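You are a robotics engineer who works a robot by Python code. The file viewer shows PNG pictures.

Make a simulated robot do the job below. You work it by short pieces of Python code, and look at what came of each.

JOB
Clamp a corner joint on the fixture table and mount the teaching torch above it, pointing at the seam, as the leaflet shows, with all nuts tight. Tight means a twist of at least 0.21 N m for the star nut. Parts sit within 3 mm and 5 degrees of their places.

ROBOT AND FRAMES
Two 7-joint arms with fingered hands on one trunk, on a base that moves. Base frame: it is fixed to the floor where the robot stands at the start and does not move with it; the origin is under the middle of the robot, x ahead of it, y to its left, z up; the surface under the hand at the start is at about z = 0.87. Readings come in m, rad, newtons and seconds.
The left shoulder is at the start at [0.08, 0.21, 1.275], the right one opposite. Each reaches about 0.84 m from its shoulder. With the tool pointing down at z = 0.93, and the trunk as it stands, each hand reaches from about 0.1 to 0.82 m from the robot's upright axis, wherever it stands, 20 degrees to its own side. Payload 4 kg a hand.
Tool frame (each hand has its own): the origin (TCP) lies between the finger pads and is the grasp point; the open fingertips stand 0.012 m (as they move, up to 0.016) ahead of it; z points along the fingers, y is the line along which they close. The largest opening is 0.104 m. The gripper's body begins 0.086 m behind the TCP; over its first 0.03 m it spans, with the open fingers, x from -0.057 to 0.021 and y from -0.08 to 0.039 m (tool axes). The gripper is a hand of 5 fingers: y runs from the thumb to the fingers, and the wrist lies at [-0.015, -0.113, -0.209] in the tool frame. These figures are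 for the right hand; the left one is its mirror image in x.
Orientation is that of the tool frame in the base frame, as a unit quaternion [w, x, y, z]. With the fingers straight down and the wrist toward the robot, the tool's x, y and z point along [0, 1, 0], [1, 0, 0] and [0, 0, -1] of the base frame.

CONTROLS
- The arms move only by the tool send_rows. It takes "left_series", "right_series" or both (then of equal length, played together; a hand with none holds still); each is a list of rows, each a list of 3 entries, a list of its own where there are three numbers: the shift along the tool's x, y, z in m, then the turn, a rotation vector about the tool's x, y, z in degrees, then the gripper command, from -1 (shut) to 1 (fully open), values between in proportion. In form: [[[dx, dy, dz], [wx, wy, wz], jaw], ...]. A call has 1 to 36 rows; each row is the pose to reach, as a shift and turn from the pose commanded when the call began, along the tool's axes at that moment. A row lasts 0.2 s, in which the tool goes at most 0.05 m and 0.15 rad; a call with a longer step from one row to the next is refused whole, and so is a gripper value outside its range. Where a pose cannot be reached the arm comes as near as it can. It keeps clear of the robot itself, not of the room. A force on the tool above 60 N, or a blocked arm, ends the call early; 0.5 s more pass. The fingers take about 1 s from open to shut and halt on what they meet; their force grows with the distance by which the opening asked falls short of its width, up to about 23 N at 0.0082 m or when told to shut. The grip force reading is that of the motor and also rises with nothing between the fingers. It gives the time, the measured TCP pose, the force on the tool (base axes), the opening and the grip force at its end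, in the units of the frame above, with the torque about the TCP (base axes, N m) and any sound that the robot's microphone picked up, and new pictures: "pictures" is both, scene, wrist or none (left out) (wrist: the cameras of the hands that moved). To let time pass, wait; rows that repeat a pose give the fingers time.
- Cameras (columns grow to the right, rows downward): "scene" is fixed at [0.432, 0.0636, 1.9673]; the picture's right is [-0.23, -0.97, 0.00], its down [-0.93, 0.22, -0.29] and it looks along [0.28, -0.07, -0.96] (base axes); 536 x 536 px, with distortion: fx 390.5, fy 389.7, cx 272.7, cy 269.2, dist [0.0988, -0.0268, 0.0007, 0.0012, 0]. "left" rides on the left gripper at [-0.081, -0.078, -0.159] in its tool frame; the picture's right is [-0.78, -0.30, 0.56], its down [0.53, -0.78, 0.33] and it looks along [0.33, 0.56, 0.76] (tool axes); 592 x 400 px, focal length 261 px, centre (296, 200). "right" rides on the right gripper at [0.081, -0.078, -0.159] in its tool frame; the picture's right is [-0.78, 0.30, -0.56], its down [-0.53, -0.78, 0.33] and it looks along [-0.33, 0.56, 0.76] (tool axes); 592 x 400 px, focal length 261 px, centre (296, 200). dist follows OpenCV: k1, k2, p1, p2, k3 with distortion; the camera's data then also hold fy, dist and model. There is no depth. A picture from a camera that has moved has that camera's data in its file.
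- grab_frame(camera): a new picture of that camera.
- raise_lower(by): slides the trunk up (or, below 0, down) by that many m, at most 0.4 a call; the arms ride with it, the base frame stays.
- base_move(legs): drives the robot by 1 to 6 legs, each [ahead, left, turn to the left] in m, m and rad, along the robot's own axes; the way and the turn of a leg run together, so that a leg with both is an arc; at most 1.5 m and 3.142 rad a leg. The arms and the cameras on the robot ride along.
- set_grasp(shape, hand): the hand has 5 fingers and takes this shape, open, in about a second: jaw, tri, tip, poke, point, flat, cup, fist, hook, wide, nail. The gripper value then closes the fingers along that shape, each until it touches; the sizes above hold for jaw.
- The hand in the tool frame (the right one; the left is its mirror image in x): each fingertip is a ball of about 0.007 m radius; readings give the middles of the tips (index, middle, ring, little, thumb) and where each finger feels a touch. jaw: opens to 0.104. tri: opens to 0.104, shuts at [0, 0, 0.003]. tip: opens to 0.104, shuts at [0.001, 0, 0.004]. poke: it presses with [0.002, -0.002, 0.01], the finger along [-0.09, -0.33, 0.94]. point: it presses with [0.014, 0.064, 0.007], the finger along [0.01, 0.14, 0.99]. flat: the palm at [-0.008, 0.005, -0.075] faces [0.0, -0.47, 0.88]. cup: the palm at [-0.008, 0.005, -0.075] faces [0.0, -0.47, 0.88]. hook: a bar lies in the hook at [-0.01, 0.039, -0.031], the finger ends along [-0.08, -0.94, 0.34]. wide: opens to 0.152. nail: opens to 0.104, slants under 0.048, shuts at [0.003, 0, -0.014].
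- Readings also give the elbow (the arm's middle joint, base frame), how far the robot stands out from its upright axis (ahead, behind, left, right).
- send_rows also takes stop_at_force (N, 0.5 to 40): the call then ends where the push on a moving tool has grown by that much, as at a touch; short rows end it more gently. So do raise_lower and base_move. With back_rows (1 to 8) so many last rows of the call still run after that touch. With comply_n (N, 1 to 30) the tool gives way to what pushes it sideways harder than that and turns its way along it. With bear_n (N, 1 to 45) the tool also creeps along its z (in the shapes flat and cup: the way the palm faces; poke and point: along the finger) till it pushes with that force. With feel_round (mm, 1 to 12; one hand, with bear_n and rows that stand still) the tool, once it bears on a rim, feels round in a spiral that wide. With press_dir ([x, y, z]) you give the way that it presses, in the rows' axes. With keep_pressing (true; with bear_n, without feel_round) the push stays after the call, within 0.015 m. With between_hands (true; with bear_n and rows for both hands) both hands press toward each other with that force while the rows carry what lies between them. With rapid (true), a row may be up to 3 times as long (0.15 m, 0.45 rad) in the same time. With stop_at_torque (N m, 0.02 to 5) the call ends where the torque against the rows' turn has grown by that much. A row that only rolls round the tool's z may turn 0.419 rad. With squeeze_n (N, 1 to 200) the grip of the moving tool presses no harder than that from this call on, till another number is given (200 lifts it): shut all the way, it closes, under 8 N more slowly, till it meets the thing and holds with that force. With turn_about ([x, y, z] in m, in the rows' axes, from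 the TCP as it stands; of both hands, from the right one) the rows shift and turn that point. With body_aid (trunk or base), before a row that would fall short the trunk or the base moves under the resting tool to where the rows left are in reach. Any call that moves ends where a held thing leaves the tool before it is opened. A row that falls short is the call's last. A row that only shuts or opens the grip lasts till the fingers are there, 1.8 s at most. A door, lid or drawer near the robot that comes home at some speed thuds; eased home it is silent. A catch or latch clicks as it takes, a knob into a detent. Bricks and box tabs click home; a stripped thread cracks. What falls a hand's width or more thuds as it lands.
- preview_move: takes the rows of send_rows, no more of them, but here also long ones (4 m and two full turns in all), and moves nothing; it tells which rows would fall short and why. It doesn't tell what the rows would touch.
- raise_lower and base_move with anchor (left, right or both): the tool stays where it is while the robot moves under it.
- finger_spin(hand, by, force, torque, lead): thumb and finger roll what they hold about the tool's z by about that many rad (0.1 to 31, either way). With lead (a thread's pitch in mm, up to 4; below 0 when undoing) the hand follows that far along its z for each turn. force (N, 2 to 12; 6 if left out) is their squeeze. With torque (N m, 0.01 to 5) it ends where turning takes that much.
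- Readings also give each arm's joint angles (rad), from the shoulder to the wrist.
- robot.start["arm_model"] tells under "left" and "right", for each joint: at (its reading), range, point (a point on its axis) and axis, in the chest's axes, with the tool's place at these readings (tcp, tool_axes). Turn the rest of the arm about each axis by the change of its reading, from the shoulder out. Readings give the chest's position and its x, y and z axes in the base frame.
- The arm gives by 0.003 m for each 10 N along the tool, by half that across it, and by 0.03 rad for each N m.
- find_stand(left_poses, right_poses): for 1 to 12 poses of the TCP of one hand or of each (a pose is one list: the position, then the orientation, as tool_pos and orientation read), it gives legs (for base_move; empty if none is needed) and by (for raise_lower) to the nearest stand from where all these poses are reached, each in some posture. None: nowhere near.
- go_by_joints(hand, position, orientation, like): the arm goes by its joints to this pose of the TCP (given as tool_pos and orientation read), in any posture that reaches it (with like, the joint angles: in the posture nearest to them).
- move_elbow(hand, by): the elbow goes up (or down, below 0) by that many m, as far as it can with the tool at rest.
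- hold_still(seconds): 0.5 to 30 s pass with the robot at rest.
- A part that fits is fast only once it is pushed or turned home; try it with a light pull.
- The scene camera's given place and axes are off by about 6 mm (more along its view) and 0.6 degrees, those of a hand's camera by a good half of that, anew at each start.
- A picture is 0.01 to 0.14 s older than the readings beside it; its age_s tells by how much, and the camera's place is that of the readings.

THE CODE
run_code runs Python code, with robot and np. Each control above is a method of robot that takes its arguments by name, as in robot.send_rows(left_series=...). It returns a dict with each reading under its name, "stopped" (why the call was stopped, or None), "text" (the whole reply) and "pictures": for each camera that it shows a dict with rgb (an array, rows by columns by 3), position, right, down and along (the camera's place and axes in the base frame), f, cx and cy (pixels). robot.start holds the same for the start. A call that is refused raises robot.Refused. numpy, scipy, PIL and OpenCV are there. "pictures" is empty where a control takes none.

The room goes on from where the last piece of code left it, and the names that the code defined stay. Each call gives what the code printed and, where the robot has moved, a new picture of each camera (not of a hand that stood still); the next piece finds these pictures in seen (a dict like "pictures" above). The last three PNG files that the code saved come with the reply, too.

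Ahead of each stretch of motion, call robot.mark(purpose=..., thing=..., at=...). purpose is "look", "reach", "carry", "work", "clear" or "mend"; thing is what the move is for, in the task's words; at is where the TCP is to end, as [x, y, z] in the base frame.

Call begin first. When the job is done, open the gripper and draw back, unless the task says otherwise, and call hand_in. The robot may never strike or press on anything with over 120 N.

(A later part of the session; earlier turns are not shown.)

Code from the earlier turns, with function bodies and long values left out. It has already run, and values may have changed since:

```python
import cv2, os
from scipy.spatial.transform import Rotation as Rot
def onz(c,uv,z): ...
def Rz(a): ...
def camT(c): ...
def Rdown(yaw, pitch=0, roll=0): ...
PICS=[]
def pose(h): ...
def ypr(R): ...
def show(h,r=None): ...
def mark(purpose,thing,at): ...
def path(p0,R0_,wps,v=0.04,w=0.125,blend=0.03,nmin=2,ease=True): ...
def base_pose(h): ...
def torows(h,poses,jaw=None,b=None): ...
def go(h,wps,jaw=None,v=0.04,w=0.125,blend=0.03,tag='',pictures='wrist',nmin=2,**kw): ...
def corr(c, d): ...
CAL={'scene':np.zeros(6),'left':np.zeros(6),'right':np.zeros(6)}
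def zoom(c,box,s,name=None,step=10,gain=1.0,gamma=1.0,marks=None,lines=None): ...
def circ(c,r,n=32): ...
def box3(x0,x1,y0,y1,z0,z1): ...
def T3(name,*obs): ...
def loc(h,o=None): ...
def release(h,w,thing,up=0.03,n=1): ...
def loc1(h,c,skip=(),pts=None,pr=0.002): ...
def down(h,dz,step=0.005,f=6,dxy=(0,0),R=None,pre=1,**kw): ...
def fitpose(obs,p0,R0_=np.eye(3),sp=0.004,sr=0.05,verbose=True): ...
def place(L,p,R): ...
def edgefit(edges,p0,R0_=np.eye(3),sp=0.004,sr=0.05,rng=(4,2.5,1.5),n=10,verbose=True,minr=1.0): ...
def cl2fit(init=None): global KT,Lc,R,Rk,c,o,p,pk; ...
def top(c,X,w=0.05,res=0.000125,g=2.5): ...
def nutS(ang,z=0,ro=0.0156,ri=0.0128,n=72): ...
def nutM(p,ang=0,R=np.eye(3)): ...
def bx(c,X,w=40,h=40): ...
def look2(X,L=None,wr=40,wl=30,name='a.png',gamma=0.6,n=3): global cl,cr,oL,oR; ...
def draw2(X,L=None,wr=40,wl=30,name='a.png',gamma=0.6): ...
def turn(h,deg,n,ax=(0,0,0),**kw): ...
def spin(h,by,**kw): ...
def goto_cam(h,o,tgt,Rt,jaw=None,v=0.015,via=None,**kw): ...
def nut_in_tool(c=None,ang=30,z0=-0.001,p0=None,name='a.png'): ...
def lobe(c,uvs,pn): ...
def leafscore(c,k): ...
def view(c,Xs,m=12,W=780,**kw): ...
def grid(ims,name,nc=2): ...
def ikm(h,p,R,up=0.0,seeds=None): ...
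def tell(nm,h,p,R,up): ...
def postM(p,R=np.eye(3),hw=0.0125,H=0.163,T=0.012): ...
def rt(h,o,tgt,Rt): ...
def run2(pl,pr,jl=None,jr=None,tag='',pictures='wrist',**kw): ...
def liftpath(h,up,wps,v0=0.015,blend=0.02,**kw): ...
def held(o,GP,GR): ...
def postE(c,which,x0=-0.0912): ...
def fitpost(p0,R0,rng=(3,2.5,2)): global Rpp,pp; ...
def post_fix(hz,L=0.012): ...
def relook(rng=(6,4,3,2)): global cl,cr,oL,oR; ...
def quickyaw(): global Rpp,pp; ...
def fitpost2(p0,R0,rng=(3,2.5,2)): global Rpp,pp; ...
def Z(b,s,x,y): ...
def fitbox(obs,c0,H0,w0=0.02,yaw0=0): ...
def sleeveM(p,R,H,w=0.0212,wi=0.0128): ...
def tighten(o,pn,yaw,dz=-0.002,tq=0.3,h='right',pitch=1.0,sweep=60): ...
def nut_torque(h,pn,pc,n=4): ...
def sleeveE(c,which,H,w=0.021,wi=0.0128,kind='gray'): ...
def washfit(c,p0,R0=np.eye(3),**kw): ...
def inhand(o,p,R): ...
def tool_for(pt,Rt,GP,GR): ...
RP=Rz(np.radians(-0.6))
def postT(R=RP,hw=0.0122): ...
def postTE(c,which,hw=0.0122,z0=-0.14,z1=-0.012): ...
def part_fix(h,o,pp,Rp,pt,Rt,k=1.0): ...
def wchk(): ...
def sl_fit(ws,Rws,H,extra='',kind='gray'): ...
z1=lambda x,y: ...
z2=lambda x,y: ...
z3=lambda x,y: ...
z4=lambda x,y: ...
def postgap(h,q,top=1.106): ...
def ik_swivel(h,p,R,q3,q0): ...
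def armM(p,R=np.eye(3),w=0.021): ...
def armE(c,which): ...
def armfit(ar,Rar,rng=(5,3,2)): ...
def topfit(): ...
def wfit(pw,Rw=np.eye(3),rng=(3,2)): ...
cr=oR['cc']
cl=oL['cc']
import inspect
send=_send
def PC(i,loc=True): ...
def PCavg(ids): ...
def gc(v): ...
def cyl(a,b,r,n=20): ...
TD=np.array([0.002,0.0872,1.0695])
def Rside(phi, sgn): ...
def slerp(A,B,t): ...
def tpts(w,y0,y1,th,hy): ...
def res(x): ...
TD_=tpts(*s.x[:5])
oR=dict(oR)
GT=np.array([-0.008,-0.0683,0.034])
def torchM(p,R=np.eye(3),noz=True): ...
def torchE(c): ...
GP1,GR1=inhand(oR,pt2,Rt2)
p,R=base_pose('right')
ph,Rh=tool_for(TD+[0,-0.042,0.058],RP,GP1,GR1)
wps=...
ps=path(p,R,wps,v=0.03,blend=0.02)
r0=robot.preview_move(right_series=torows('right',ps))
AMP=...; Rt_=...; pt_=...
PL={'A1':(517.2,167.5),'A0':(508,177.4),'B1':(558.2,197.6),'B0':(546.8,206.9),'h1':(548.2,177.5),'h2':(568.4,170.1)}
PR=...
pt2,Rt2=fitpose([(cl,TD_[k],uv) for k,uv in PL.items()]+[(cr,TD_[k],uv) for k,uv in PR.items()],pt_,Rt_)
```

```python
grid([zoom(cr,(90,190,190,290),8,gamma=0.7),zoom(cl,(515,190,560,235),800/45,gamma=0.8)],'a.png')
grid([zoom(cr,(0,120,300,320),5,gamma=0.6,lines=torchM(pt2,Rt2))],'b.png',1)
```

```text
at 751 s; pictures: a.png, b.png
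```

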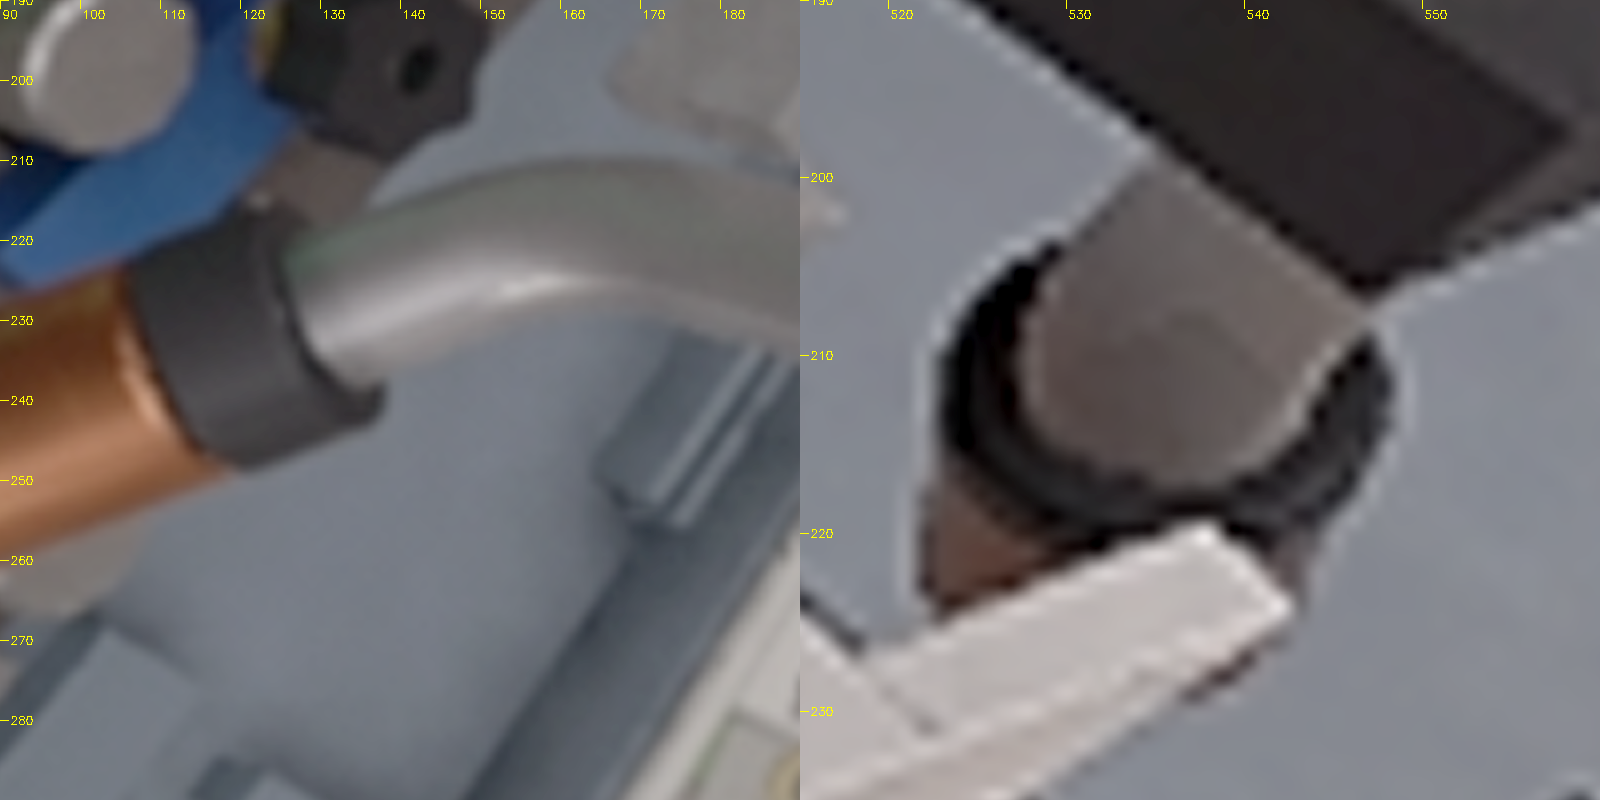

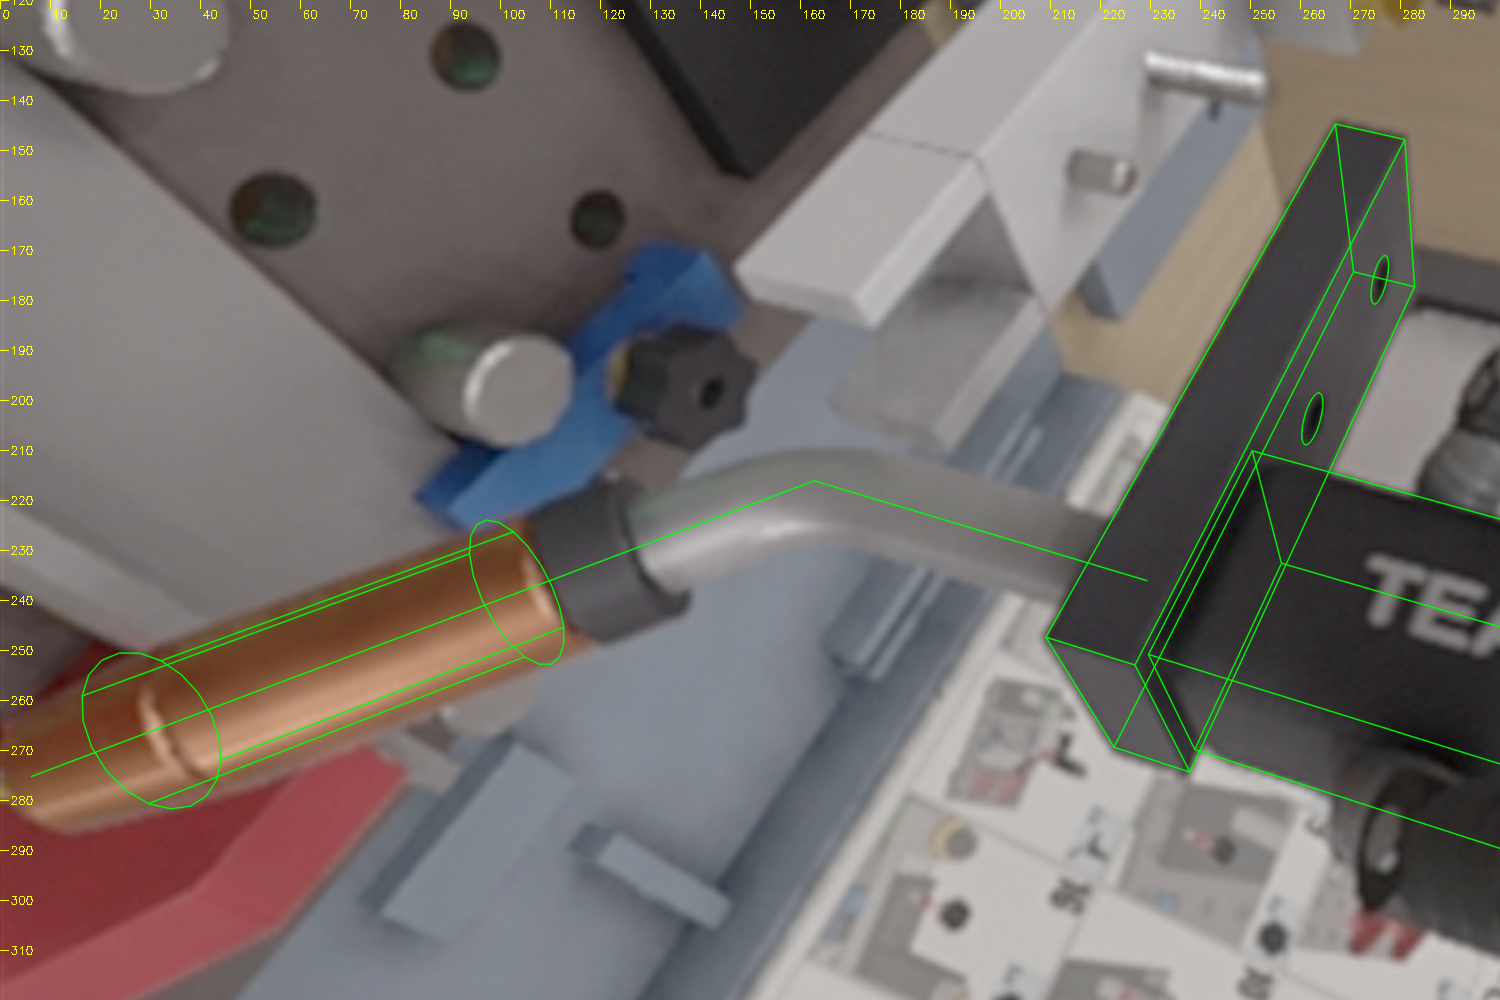

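```python
N1=T3('collar',(cl,(535.8,211.0)),(cr,(130.5,228.3)))
loc_=Rt2.T@(N1-pt2); print('collar in torch frame',loc_)
TD_['N']=np.array([0,loc_[1],loc_[2]])
PL['N']=(535.8,211.0); PR['N']=(130.5,228.3)
pt2,Rt2=fitpose([(cl,TD_[k],uv) for k,uv in PL.items()]+[(cr,TD_[k],uv) for k,uv in PR.items()],pt_,Rt_)
def torchEL(c):
    d=TD_; return [(c,'gray',d[a],d[b]) for a,b in (('A1','A0'),('A0','B0'),('A1','B1'))]+[(c,'gray',d['A1'],d['A1']+[0,-0.05,0]),(c,'gray',d['B0'],d['B0']+[0,-0.05,0]),(c,'gray',circ(d['h1'],0.0043),None),(c,'gray',circ(d['h2'],0.0043),None)]
pt3,Rt3=edgefit(torchE(cr)+torchEL(cl),pt2,Rt2,rng=(2,1.5))
pa,Ra=edgefit(armE(cl,'b-x l-x root e- e+ l-xs t+y t-x v-+')+armE(cr,'b-x l-x root e- le- ve- t-x t-y v-+ l-xs'),AMP,RP,rng=(3,2,1.5))
print(pa+Ra@[0,-0.0627,0.022],pa+Ra@[0,-0.0944,0.022])
```

```text
collar [-0.0006 -0.041   1.0379] [[-0.0, 0.4], [0.5, 0.5]]
collar in torch frame [-0.0004 -0.0862 -0.0887]
fit [0.0027 0.047  1.1247] rot deg [-1.17  2.86  0.66] res [ 0.8  0.7  0.9  0.6  0.  -1.2 -0.1 -0.9 -0.2  0.  -0.  -0.3  0.   0.5 -0.5  0.6 -0.   0.7 -0.7 -0.1 -0.4 -0.  -0.5  0.1  0.1 -0.3 -0.4 -0.2  0.5 -0.8  0.5
 -1.   0.4  0.5]
edgefit [0.0028 0.0467 1.1247] rot deg [-0.94  1.32  0.59] sd [0.1 0.1 0.1] [0.2 0.3 0.2] res [(10, 0.6), (10, 1.2), (10, 0.2), (9, -0.2), (10, -0.8), (10, -0.2), (10, 0.2), (9, -1.1), (10, -0.7), (10, -0.5), (10, 0.8), (6, -1.0), (33, -0.0), (33, 0.2)]
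edgefit [0.0022 0.1497 1.0342] rot deg [-0.15  0.38 -1.16] sd [0.1 0.1 0.2] [0.1 0.2 0.1] res [(10, -0.0), (10, -0.2), (10, -0.1), (10, 0.1), (10, 0.0), (10, -0.1), (9, -0.4), (7, -0.2), (10, 0.4), (10, 0.1), (10, 0.5), (10, 0.2), (10, 0.3), (10, -0.6), (9, -0.2), (6, -0.5), (6, 1.1), (10, 0.3), (10, 0.6)]
[0.0011 0.087  1.0564] [0.0004 0.0553 1.0564]
at 751 s; pictures: none, as the robot has not moved
```

```python
GP2,GR2=inhand(oR,pt2,Rt2)
RA=Rz(np.radians(-1.0)); TD=np.array([0.001,0.0873,1.0695])
pA,RA_=part_fix('right',oR,pt2,Rt2,TD+[0,-0.028,0.054],RA)
pB,_=part_fix('right',oR,pt2,Rt2,TD+[0,-0.005,0.046],RA)
pC,_=part_fix('right',oR,pt2,Rt2,TD+[0,0,0.032],RA)
mark('carry','teaching torch',pC-[0,0,0.032])
r=go('right',[(pA,RA_),(pB,RA_),(pC,RA_)],v=0.012,blend=0.006,stop_at_force=5)
relook(); pt_,Rt_=held(oR,GP2,GR2); print(pt_,Rot.from_matrix(Rt_).as_rotvec(degrees=True))
draw2(pt_+[0,-0.03,-0.03],torchM(pt_,Rt_),wr=100,wl=60)
```

```text
t753.2 right p [-0.01    0.0203  1.1375] ypr [ 89.6  -0.9 -54.2] F [-0.2  0.5 -4.5] M [-0.    0.05  0.03] w 0.0315 gf 20.3 q [ 0.03  0.17 -0.64  2.17  0.19 -1.23 -1.22] stop: None
    right_touch: [[0.0061, 0.0182, 0.0039], [-0.0098, 0.018, 0.0036], [-0.028, 0.0173, -0.0003], -, [0.0003, -0.019, 0.0024]] | right joints allow a turn about the tool's z of: [1.92, -4.014]
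    meas-cmd mm [-1.2 -0.1 -0.1]  fk-cmd [-4.3  1.6  0.8]
  loc1 n=5 [-0.0097  0.0215  1.1377] [ 89.65  -0.88 -54.17] d [ 1.4 -0.8  0.4  0.4 -0.8 -0.5]
  loc1 n=8 [0.0207 0.2937 1.1091] [ -5.24   2.17 -42.01] d [-0.1 -0.2  0.8 -0.3  0.4  0.2]
[-0.0001  0.0876  1.1014] [-0.1906  0.1016 -0.7107]
at 753 s; pictures: scene, right, a.png
```

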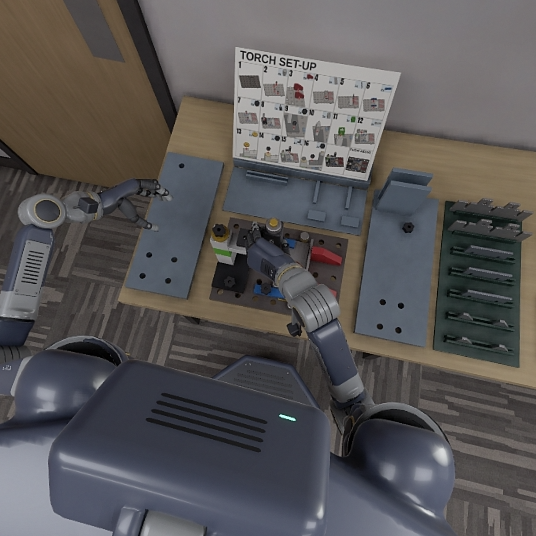

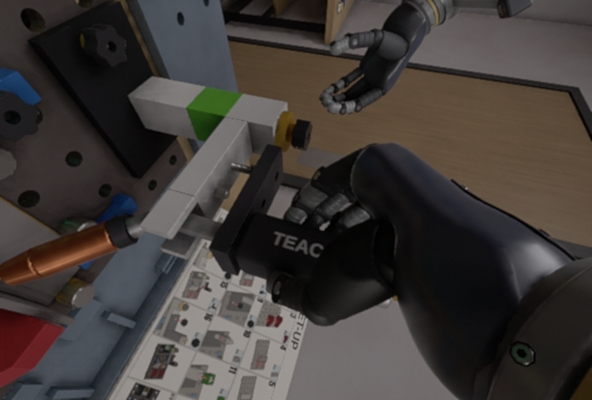

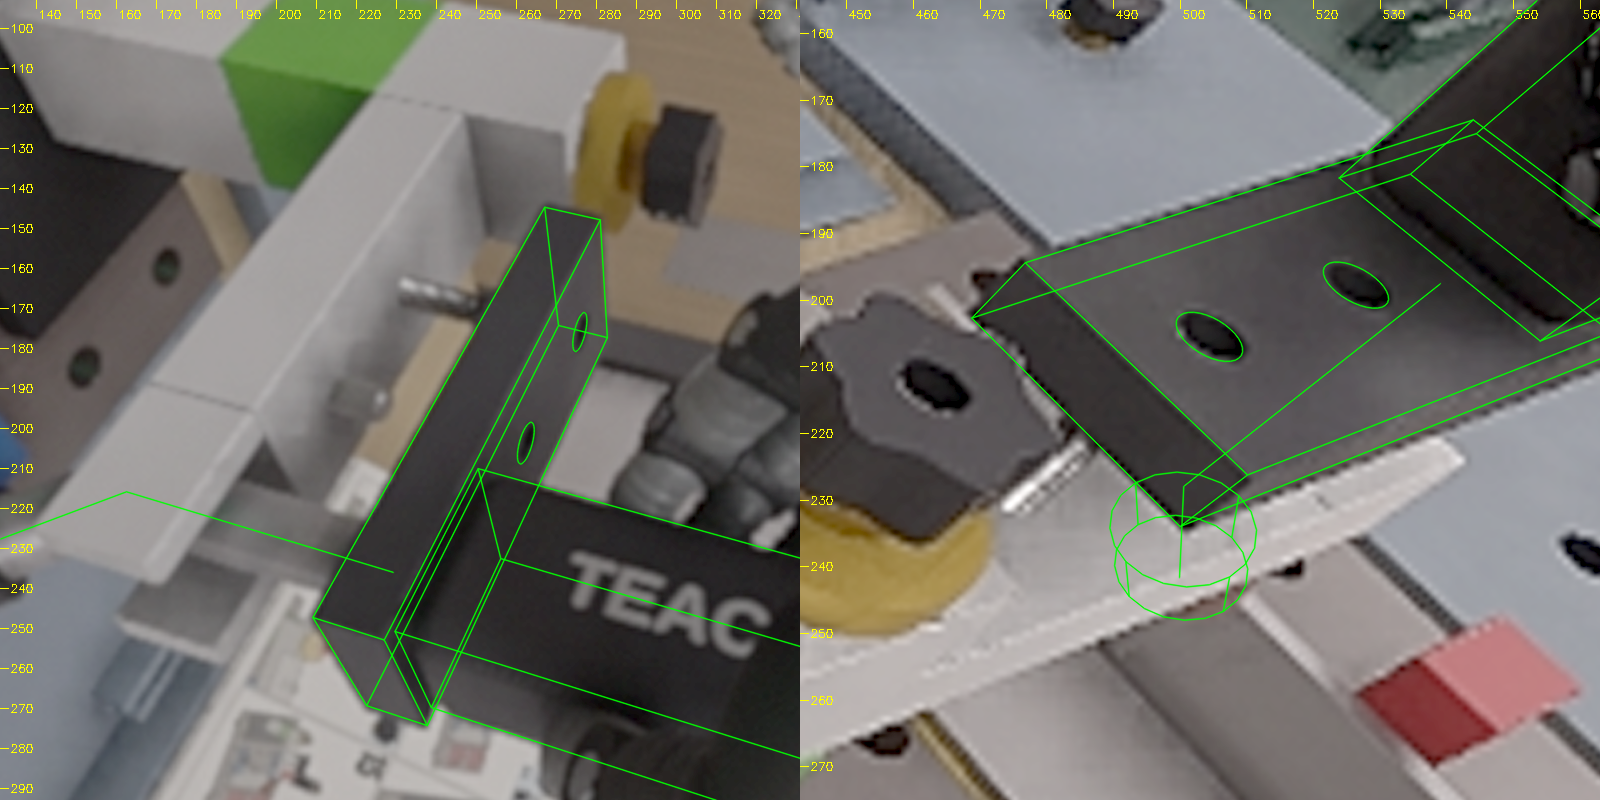

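```python
hc=[(cl,'gray',circ(TD_['h1'],0.0042),None),(cl,'gray',circ(TD_['h2'],0.0042),None)]
pa,Ra=edgefit(armE(cl,'b-x l-x e- l-xs t+y t-x v-+')+armE(cr,'b-x l-x e- le- ve- t-x t-y v-+ l-xs'),pa,Ra,rng=(2,1.5))
print(pa+Ra@[0,-0.0627,0.022],pa+Ra@[0,-0.0944,0.022])
L=[circ([0.001,0.0873,z],0.0035) for z in (1.0564,1.0837)]+[circ([0.0005,0.0555,z],0.004) for z in (1.0564,1.068)]+[circ([0.001,0.0873,pt_[2]],0.0045),circ([0.0005,0.055,pt_[2]],0.0045)]
grid([zoom(cr,(205,140,290,225),800/85,gamma=0.6,lines=L),zoom(cl,(465,180,540,255),800/75,gamma=0.6,lines=L)],'a.png')
```

```text
edgefit [0.0021 0.15   1.0341] rot deg [ 0.32  1.75 -0.97] sd [0.1 0.1 0.2] [0.1 0.2 0.1] res [(10, -0.4), (10, -0.1), (10, -0.4), (10, -0.3), (10, -0.3), (8, 0.1), (9, 0.2), (9, -0.8), (10, 0.6), (7, -0.4), (9, -0.0), (10, 0.2), (8, -0.2), (3, 0.1), (10, 0.6), (9, 1.1)]
[0.0017 0.0872 1.0557] [0.0012 0.0555 1.0556]
at 753 s; pictures: a.png
```

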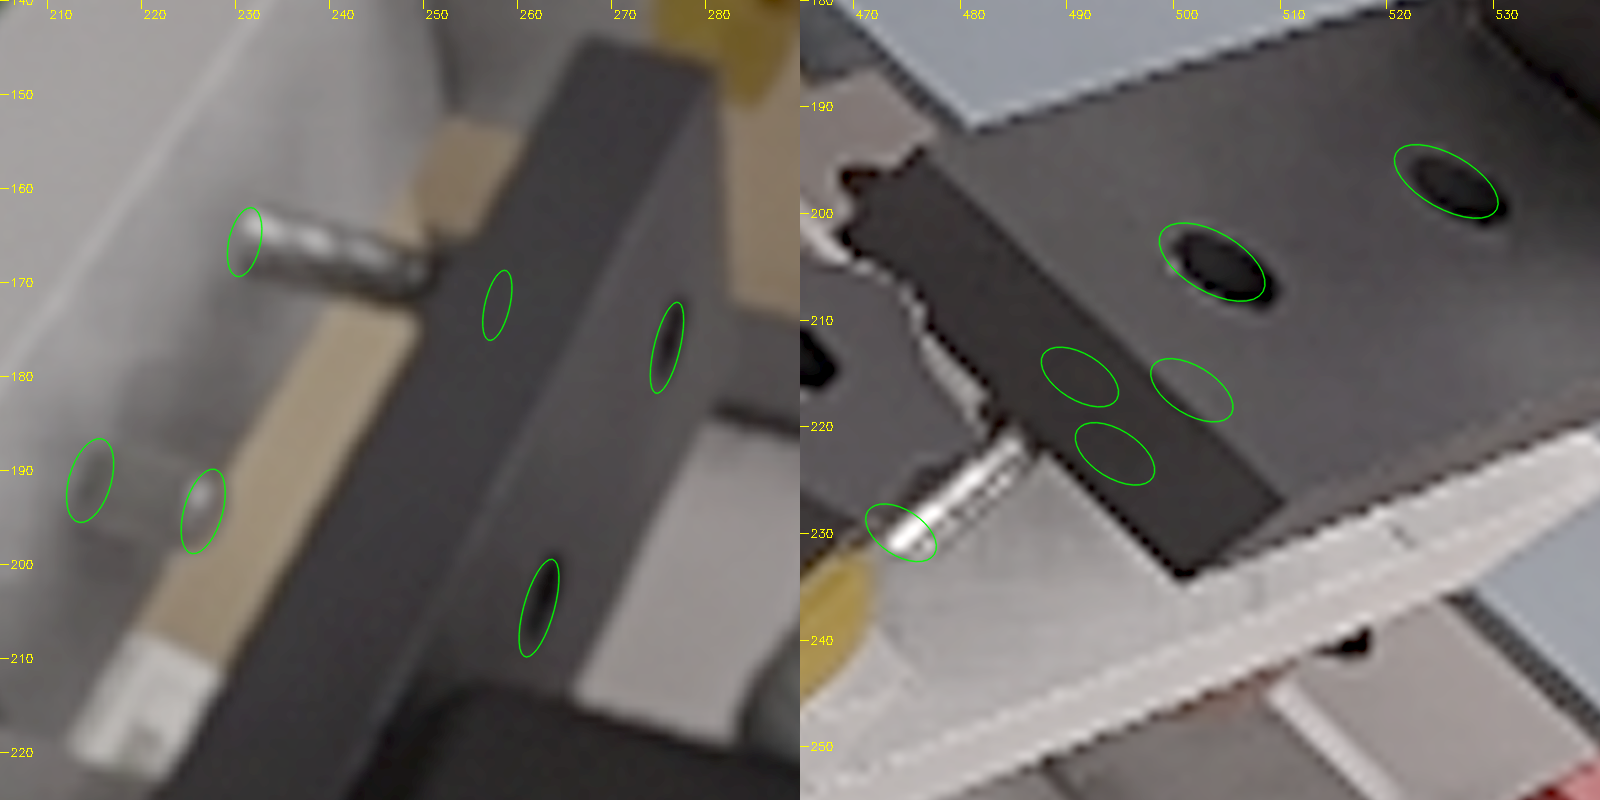

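```python
print(onz(cl,(504.9,205.5),1.1014),onz(cl,(526.6,197.9),1.1014))
mark('carry','teaching torch',pose('right')[0]-[0,0,0.032])
r=down('right',0.035,step=0.003,f=4,dxy=(0.0011,0.0))
relook(); pt_,Rt_=held(oR,GP2,GR2); print(pt_,Rot.from_matrix(Rt_).as_rotvec(degrees=True))
draw2(pt_+[0,-0.03,-0.01],torchM(TD,RA),wr=90,wl=55)
```

```text
[-0.0004  0.0871  1.1014] [-0.0008  0.055   1.1014]
t755.8 right p [-0.0085  0.019   1.1164] ypr [ 89.8  -1.  -54.2] F [-1.  -0.6 -5.7] M [-0.03  0.05 -0.01] w 0.0306 gf 20.0 q [ 0.05  0.09 -0.63  2.14  0.18 -1.14 -1.28] stop: stopped in row 11 (right hand): the force on the tool changed by as much as was asked; the commanded pose now lies on the row's line, as far along as the tool got
    right_touch: [[0.006, 0.0177, 0.0034], [-0.0118, 0.0171, 0.0038], [-0.0258, 0.0163, -0.0002], -, [0.0011, -0.0202, 0.0035]] | right joints allow a turn about the tool's z of: [1.047, -4.014] | stopped in row 11 (right hand): the force on the tool changed by as much as was asked; the commanded pose now lies on the row's line, as far along as the tool got
    meas-cmd mm [-0.3 -1.4 13.9]  fk-cmd [-3.4  1.2 14.5]
  loc1 n=5 [-0.0083  0.0216  1.1159] [ 89.59  -0.86 -54.16] d [ 1.8 -0.5  1.7 -0.2 -0.8 -0.1]
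  loc1 n=9 [0.0208 0.2936 1.1091] [ -5.23   2.18 -42.01] d [-0.  -0.1  0.7 -0.5  0.5  0.1]
[0.0013 0.0876 1.0796] [-0.1696  0.1135 -0.7665]
at 756 s; pictures: scene, right, a.png
```

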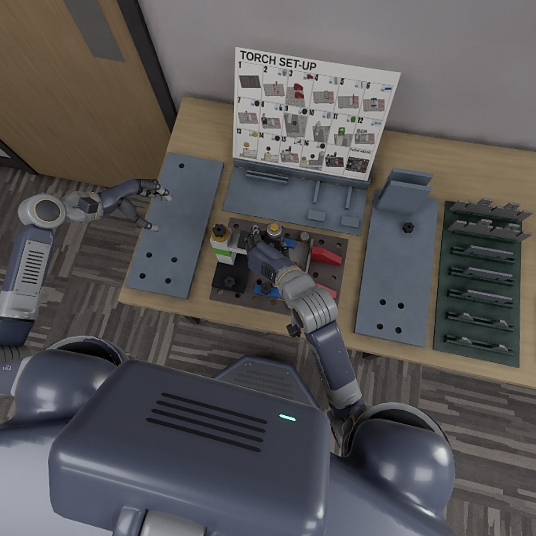

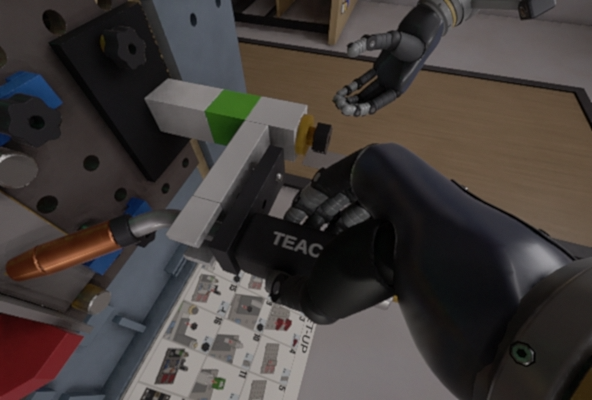

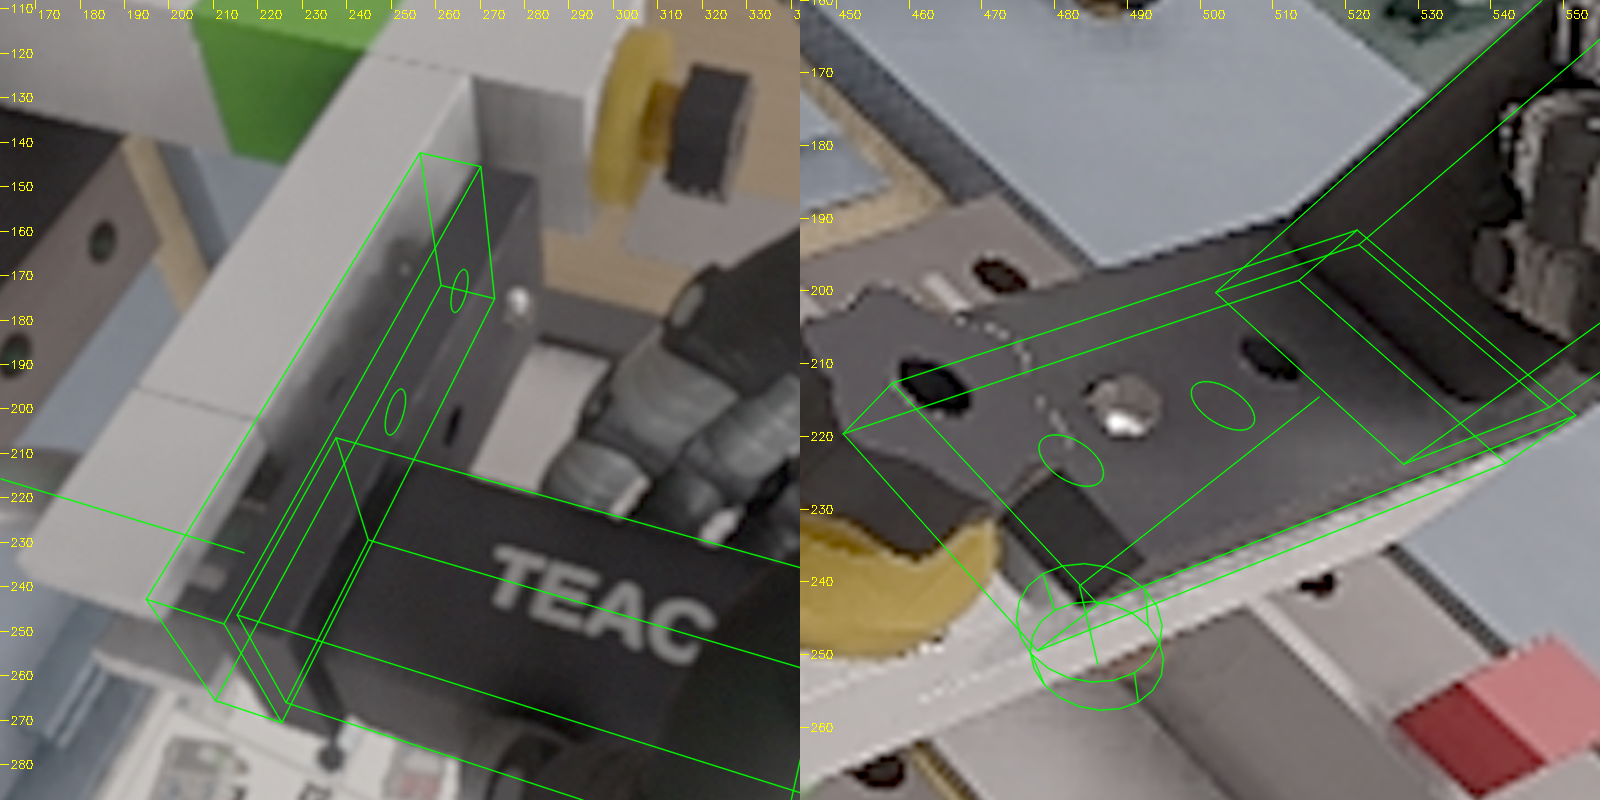

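```python
zt=pt_[2]
L=[circ([0.0005,0.0555,z],0.004) for z in (1.0564,1.068)]+[circ([0.001,0.0873,zt],0.0045),circ([0.0005,0.0555,zt],0.0045)]
grid([zoom(cr,(225,160,295,230),800/70,gamma=0.5,lines=L),zoom(cl,(478,192,523,237),800/45,gamma=0.5,lines=L),zoom(cr,(225,160,295,230),800/70,gamma=0.5),zoom(cl,(478,192,523,237),800/45,gamma=0.5)],'a.png')
```

```text
at 756 s; pictures: a.png
```

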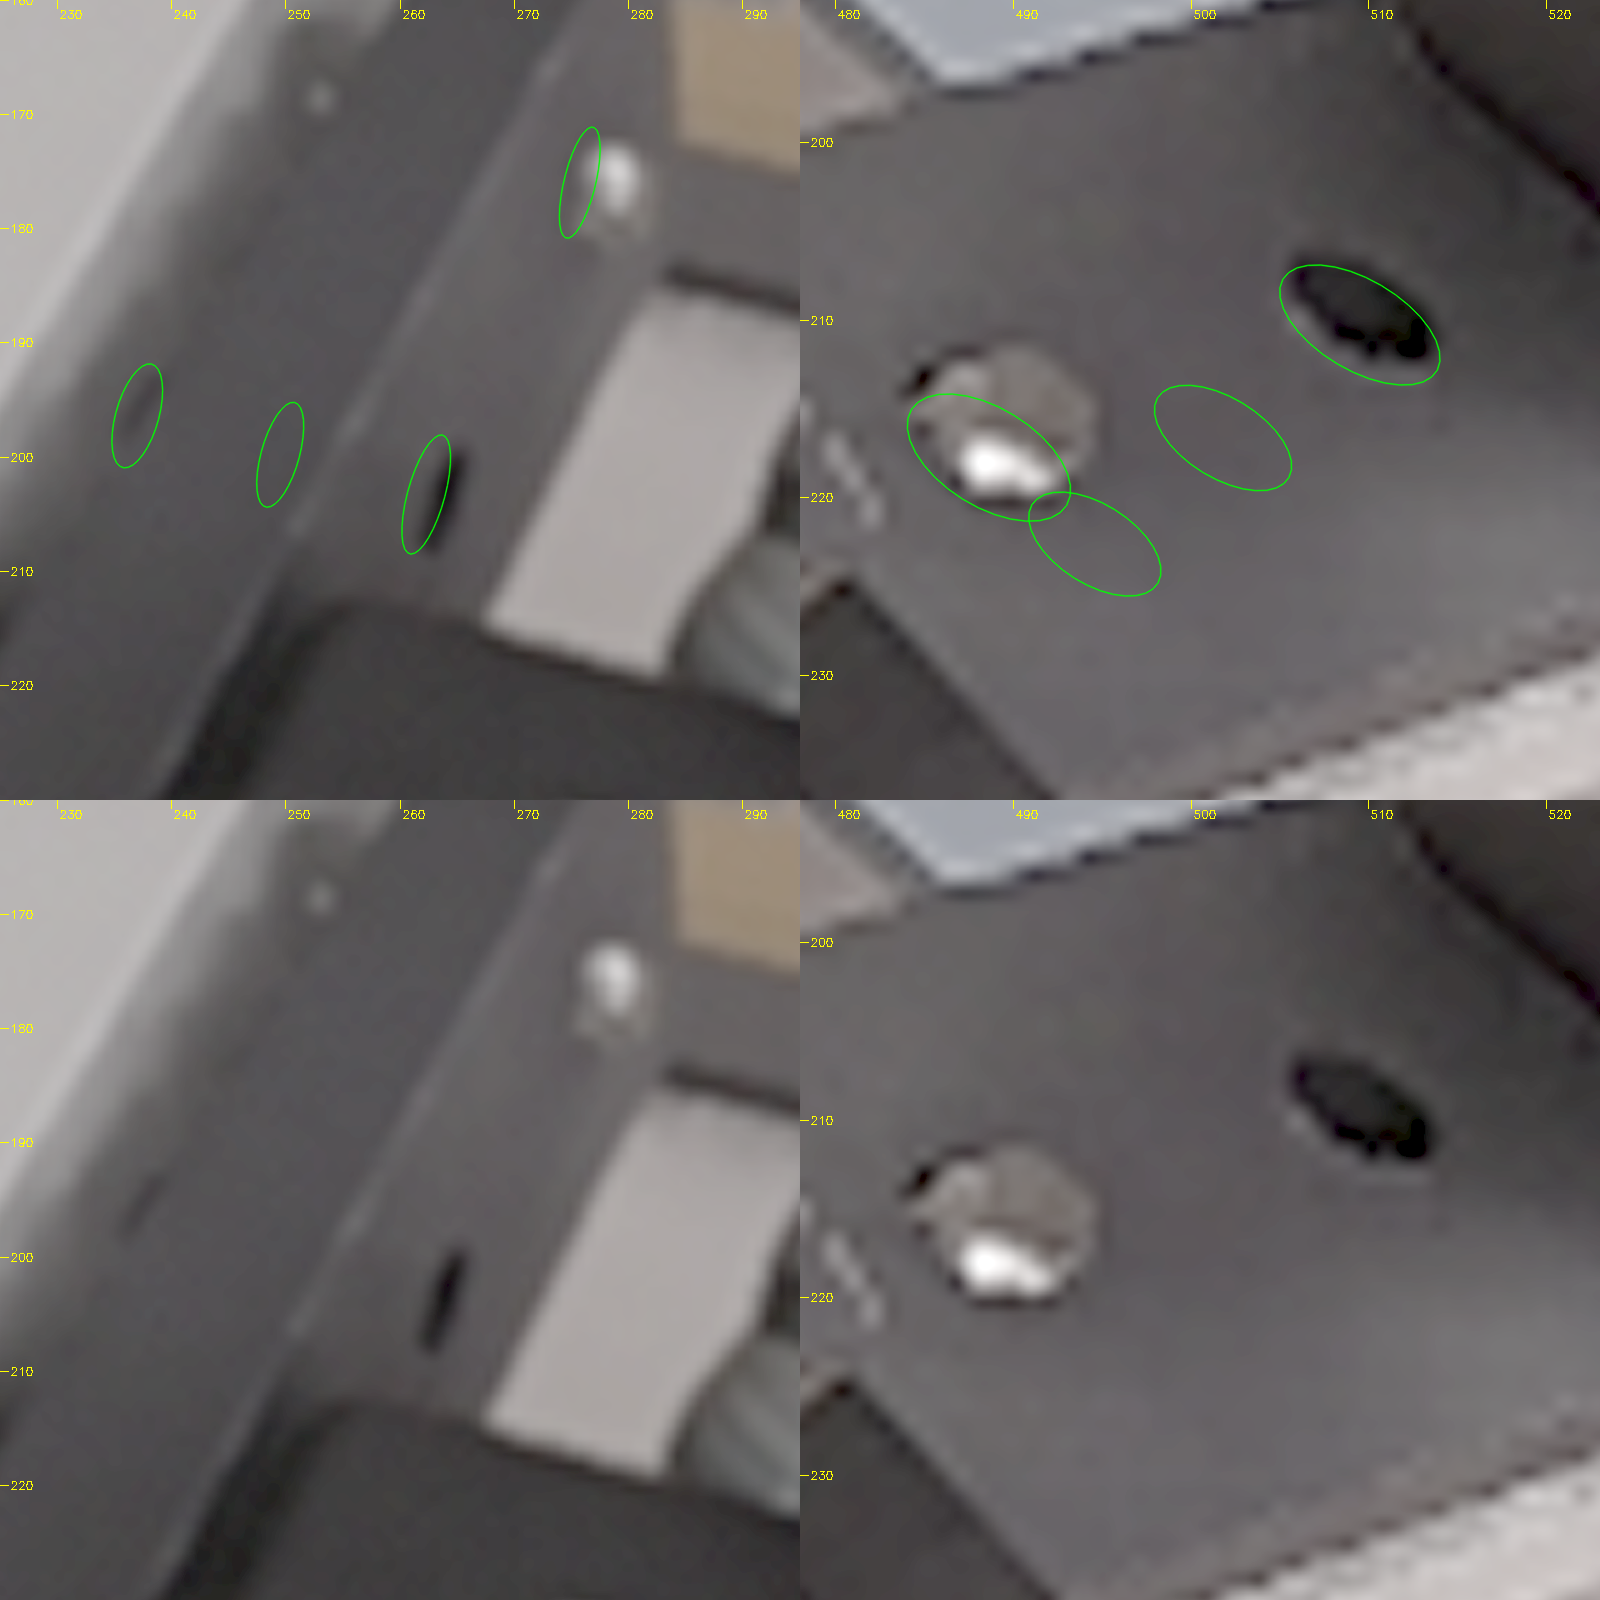

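```python
T3('h2',(cl,(509.8,209.3)),(cr,(263.8,203.9)))
r=down('right',0.014,step=0.002,f=10)
relook(); pt_,Rt_=held(oR,GP2,GR2); print(pt_,Rot.from_matrix(Rt_).as_rotvec(degrees=True))
draw2(pt_+[0,-0.03,-0.01],torchM(TD,RA),wr=90,wl=55)
```

```text
h2 [0.001  0.0556 1.0808] [[0.0, -0.1], [-0.1, -0.1]]
t757.7 right p [-0.0106  0.0209  1.1069] ypr [ 89.5  -0.4 -54.7] F [0.4 0.8 3.2] M [ 0.04  0.03 -0.05] w 0.0305 gf 20.4 q [ 0.05  0.04 -0.63  2.12  0.18 -1.08 -1.32] stop: None
    right_touch: [[0.0052, 0.0183, 0.0045], [-0.0109, 0.0184, 0.0041], [-0.0278, 0.0185, -0.0001], -, [-0.0005, -0.0194, 0.003]] | right joints allow a turn about the tool's z of: [1.047, -4.014]
    meas-cmd mm [-2.2  1.9  4.5]  fk-cmd [-4.7  2.5  4.9]
  loc1 n=6 [-0.0089  0.022   1.105 ] [ 89.48  -0.43 -54.65] d [ 1.  -0.8  2.2 -0.8 -1.1 -0.2]
  loc1 n=9 [0.0205 0.2937 1.1091] [ -5.26   2.2  -42.01] d [-0.  -0.2  0.8 -0.3  0.2 -0.1]
[0.0011 0.0883 1.0694] [ 0.2569 -0.381  -0.8735]
at 758 s; pictures: scene, right, a.png
```

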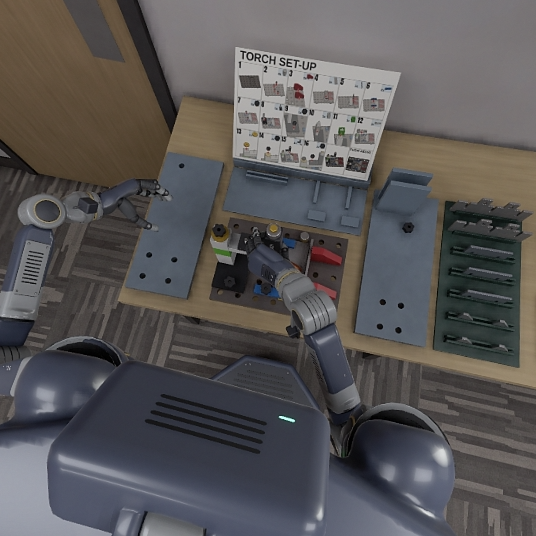

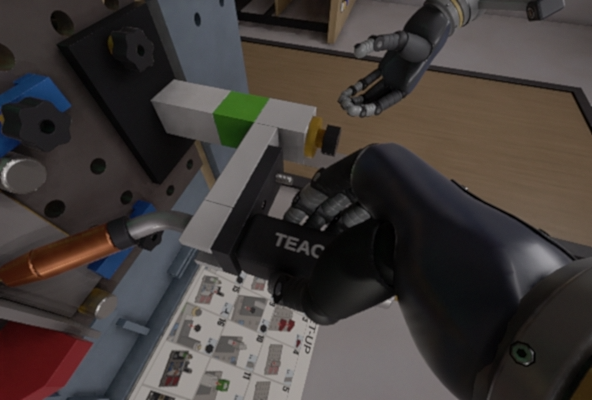

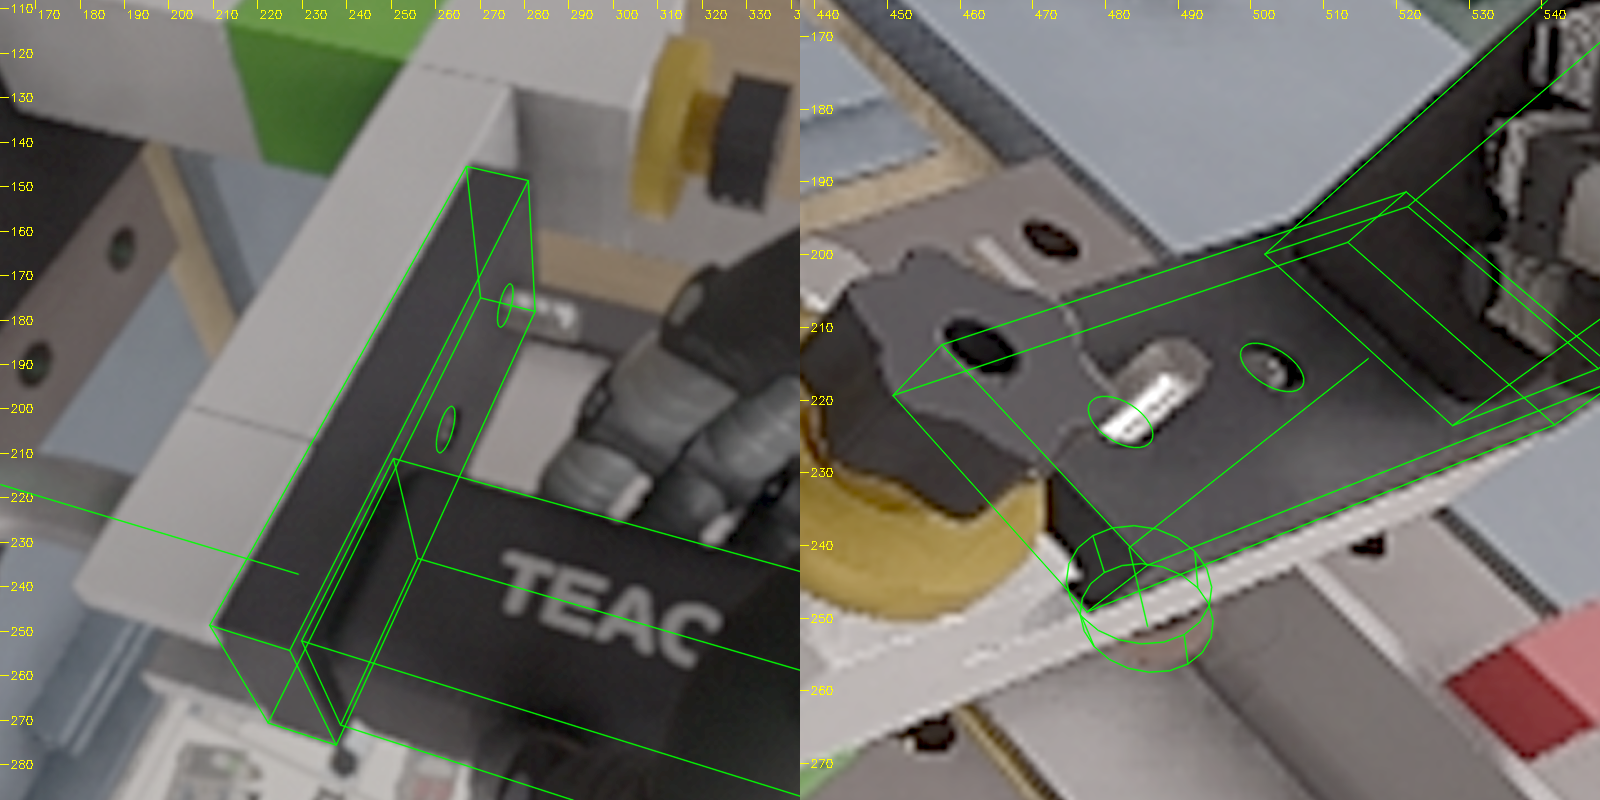

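```python
release('right',0.07,'teaching torch',n=3); show('right')
relook()
def vtorch(yaw,pitch=1.0,roll=0,dz=0):
    R=Rdown(yaw,pitch,roll); p=np.array([0.001,0.0873,1.089+dz])-R@np.array([-0.001,-0.002,0])
    hw,hy=0.0172,-0.0683
    L=place(box3(-hw,hw,hy-hw,hy+hw,0,0.088)+cyl([0,hy,0.088],[0,hy,0.106],0.015)+cyl([0,hy,0.106],[0,hy,0.117],0.008),TD,RA)
    return [(np.array(l)-p)@R for l in L]
c=corr(camT(PICS[271]),CAL['right']); o_=dict(cc=c); pr_,Rr_=loc('right',o_)
ims=[]
for y in (30,50,70,90):
    im=zoom(c,(200,100,592,500),2,gamma=0.5,lines=place(vtorch(y),pr_,Rr_),step=50); cv2.putText(im,str(y),(50,60),0,1.5,(255,0,0),2); ims.append(im)
grid(ims,'a.png')
c2=loc1('left',camT(PICS[266]))['cc']; pr2,Rr2=loc('right',dict(cc=corr(camT(PICS[264]),CAL['right'])))
ims=[]
for y in (50,70,90,110):
    ims.append(view(c2,[pr2+[0.05,0,-0.02],pr2+[-0.1,0,0.15]],m=8,gamma=0.6,lines=place(vtorch(y),pr2,Rr2)))
grid(ims,'b.png')
```

```text
t760.8 right p [-0.0099  0.0212  1.1081] ypr [ 89.5  -0.5 -54.5] F [ 0.5 -0.6  0.2] M [-0.03  0.02  0.03] w 0.0716 gf 0.1 q [ 0.05  0.05 -0.63  2.13  0.18 -1.09 -1.31] stop: None
    left_mean force: [-0.05, -0.07, -0.17] | right_mean force: [0.42, 0.26, -0.47] | right joints allow a turn about the tool's z of: [1.047, -4.014]
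  loc1 n=5 [-0.0085  0.0215  1.1058] [ 89.5   -0.36 -54.58] d [ 0.8 -0.   1.2  0.5 -0.2  0. ]
  loc1 n=9 [0.0204 0.2937 1.1093] [ -5.23   2.2  -42.01] d [ 0.1 -0.1  0.6 -0.5  0.6  0.2]
  loc1 n=9 [0.0205 0.2931 1.1089] [ -5.25   2.21 -42.05] d [0.3 1.2 0.8 0.4 1.7 0.9]
(522, 87, 699, 264) 4.407
(522, 87, 699, 264) 4.407
(522, 87, 699, 264) 4.407
(522, 87, 699, 264) 4.407
at 761 s; pictures: scene, right, a.png, b.png
```

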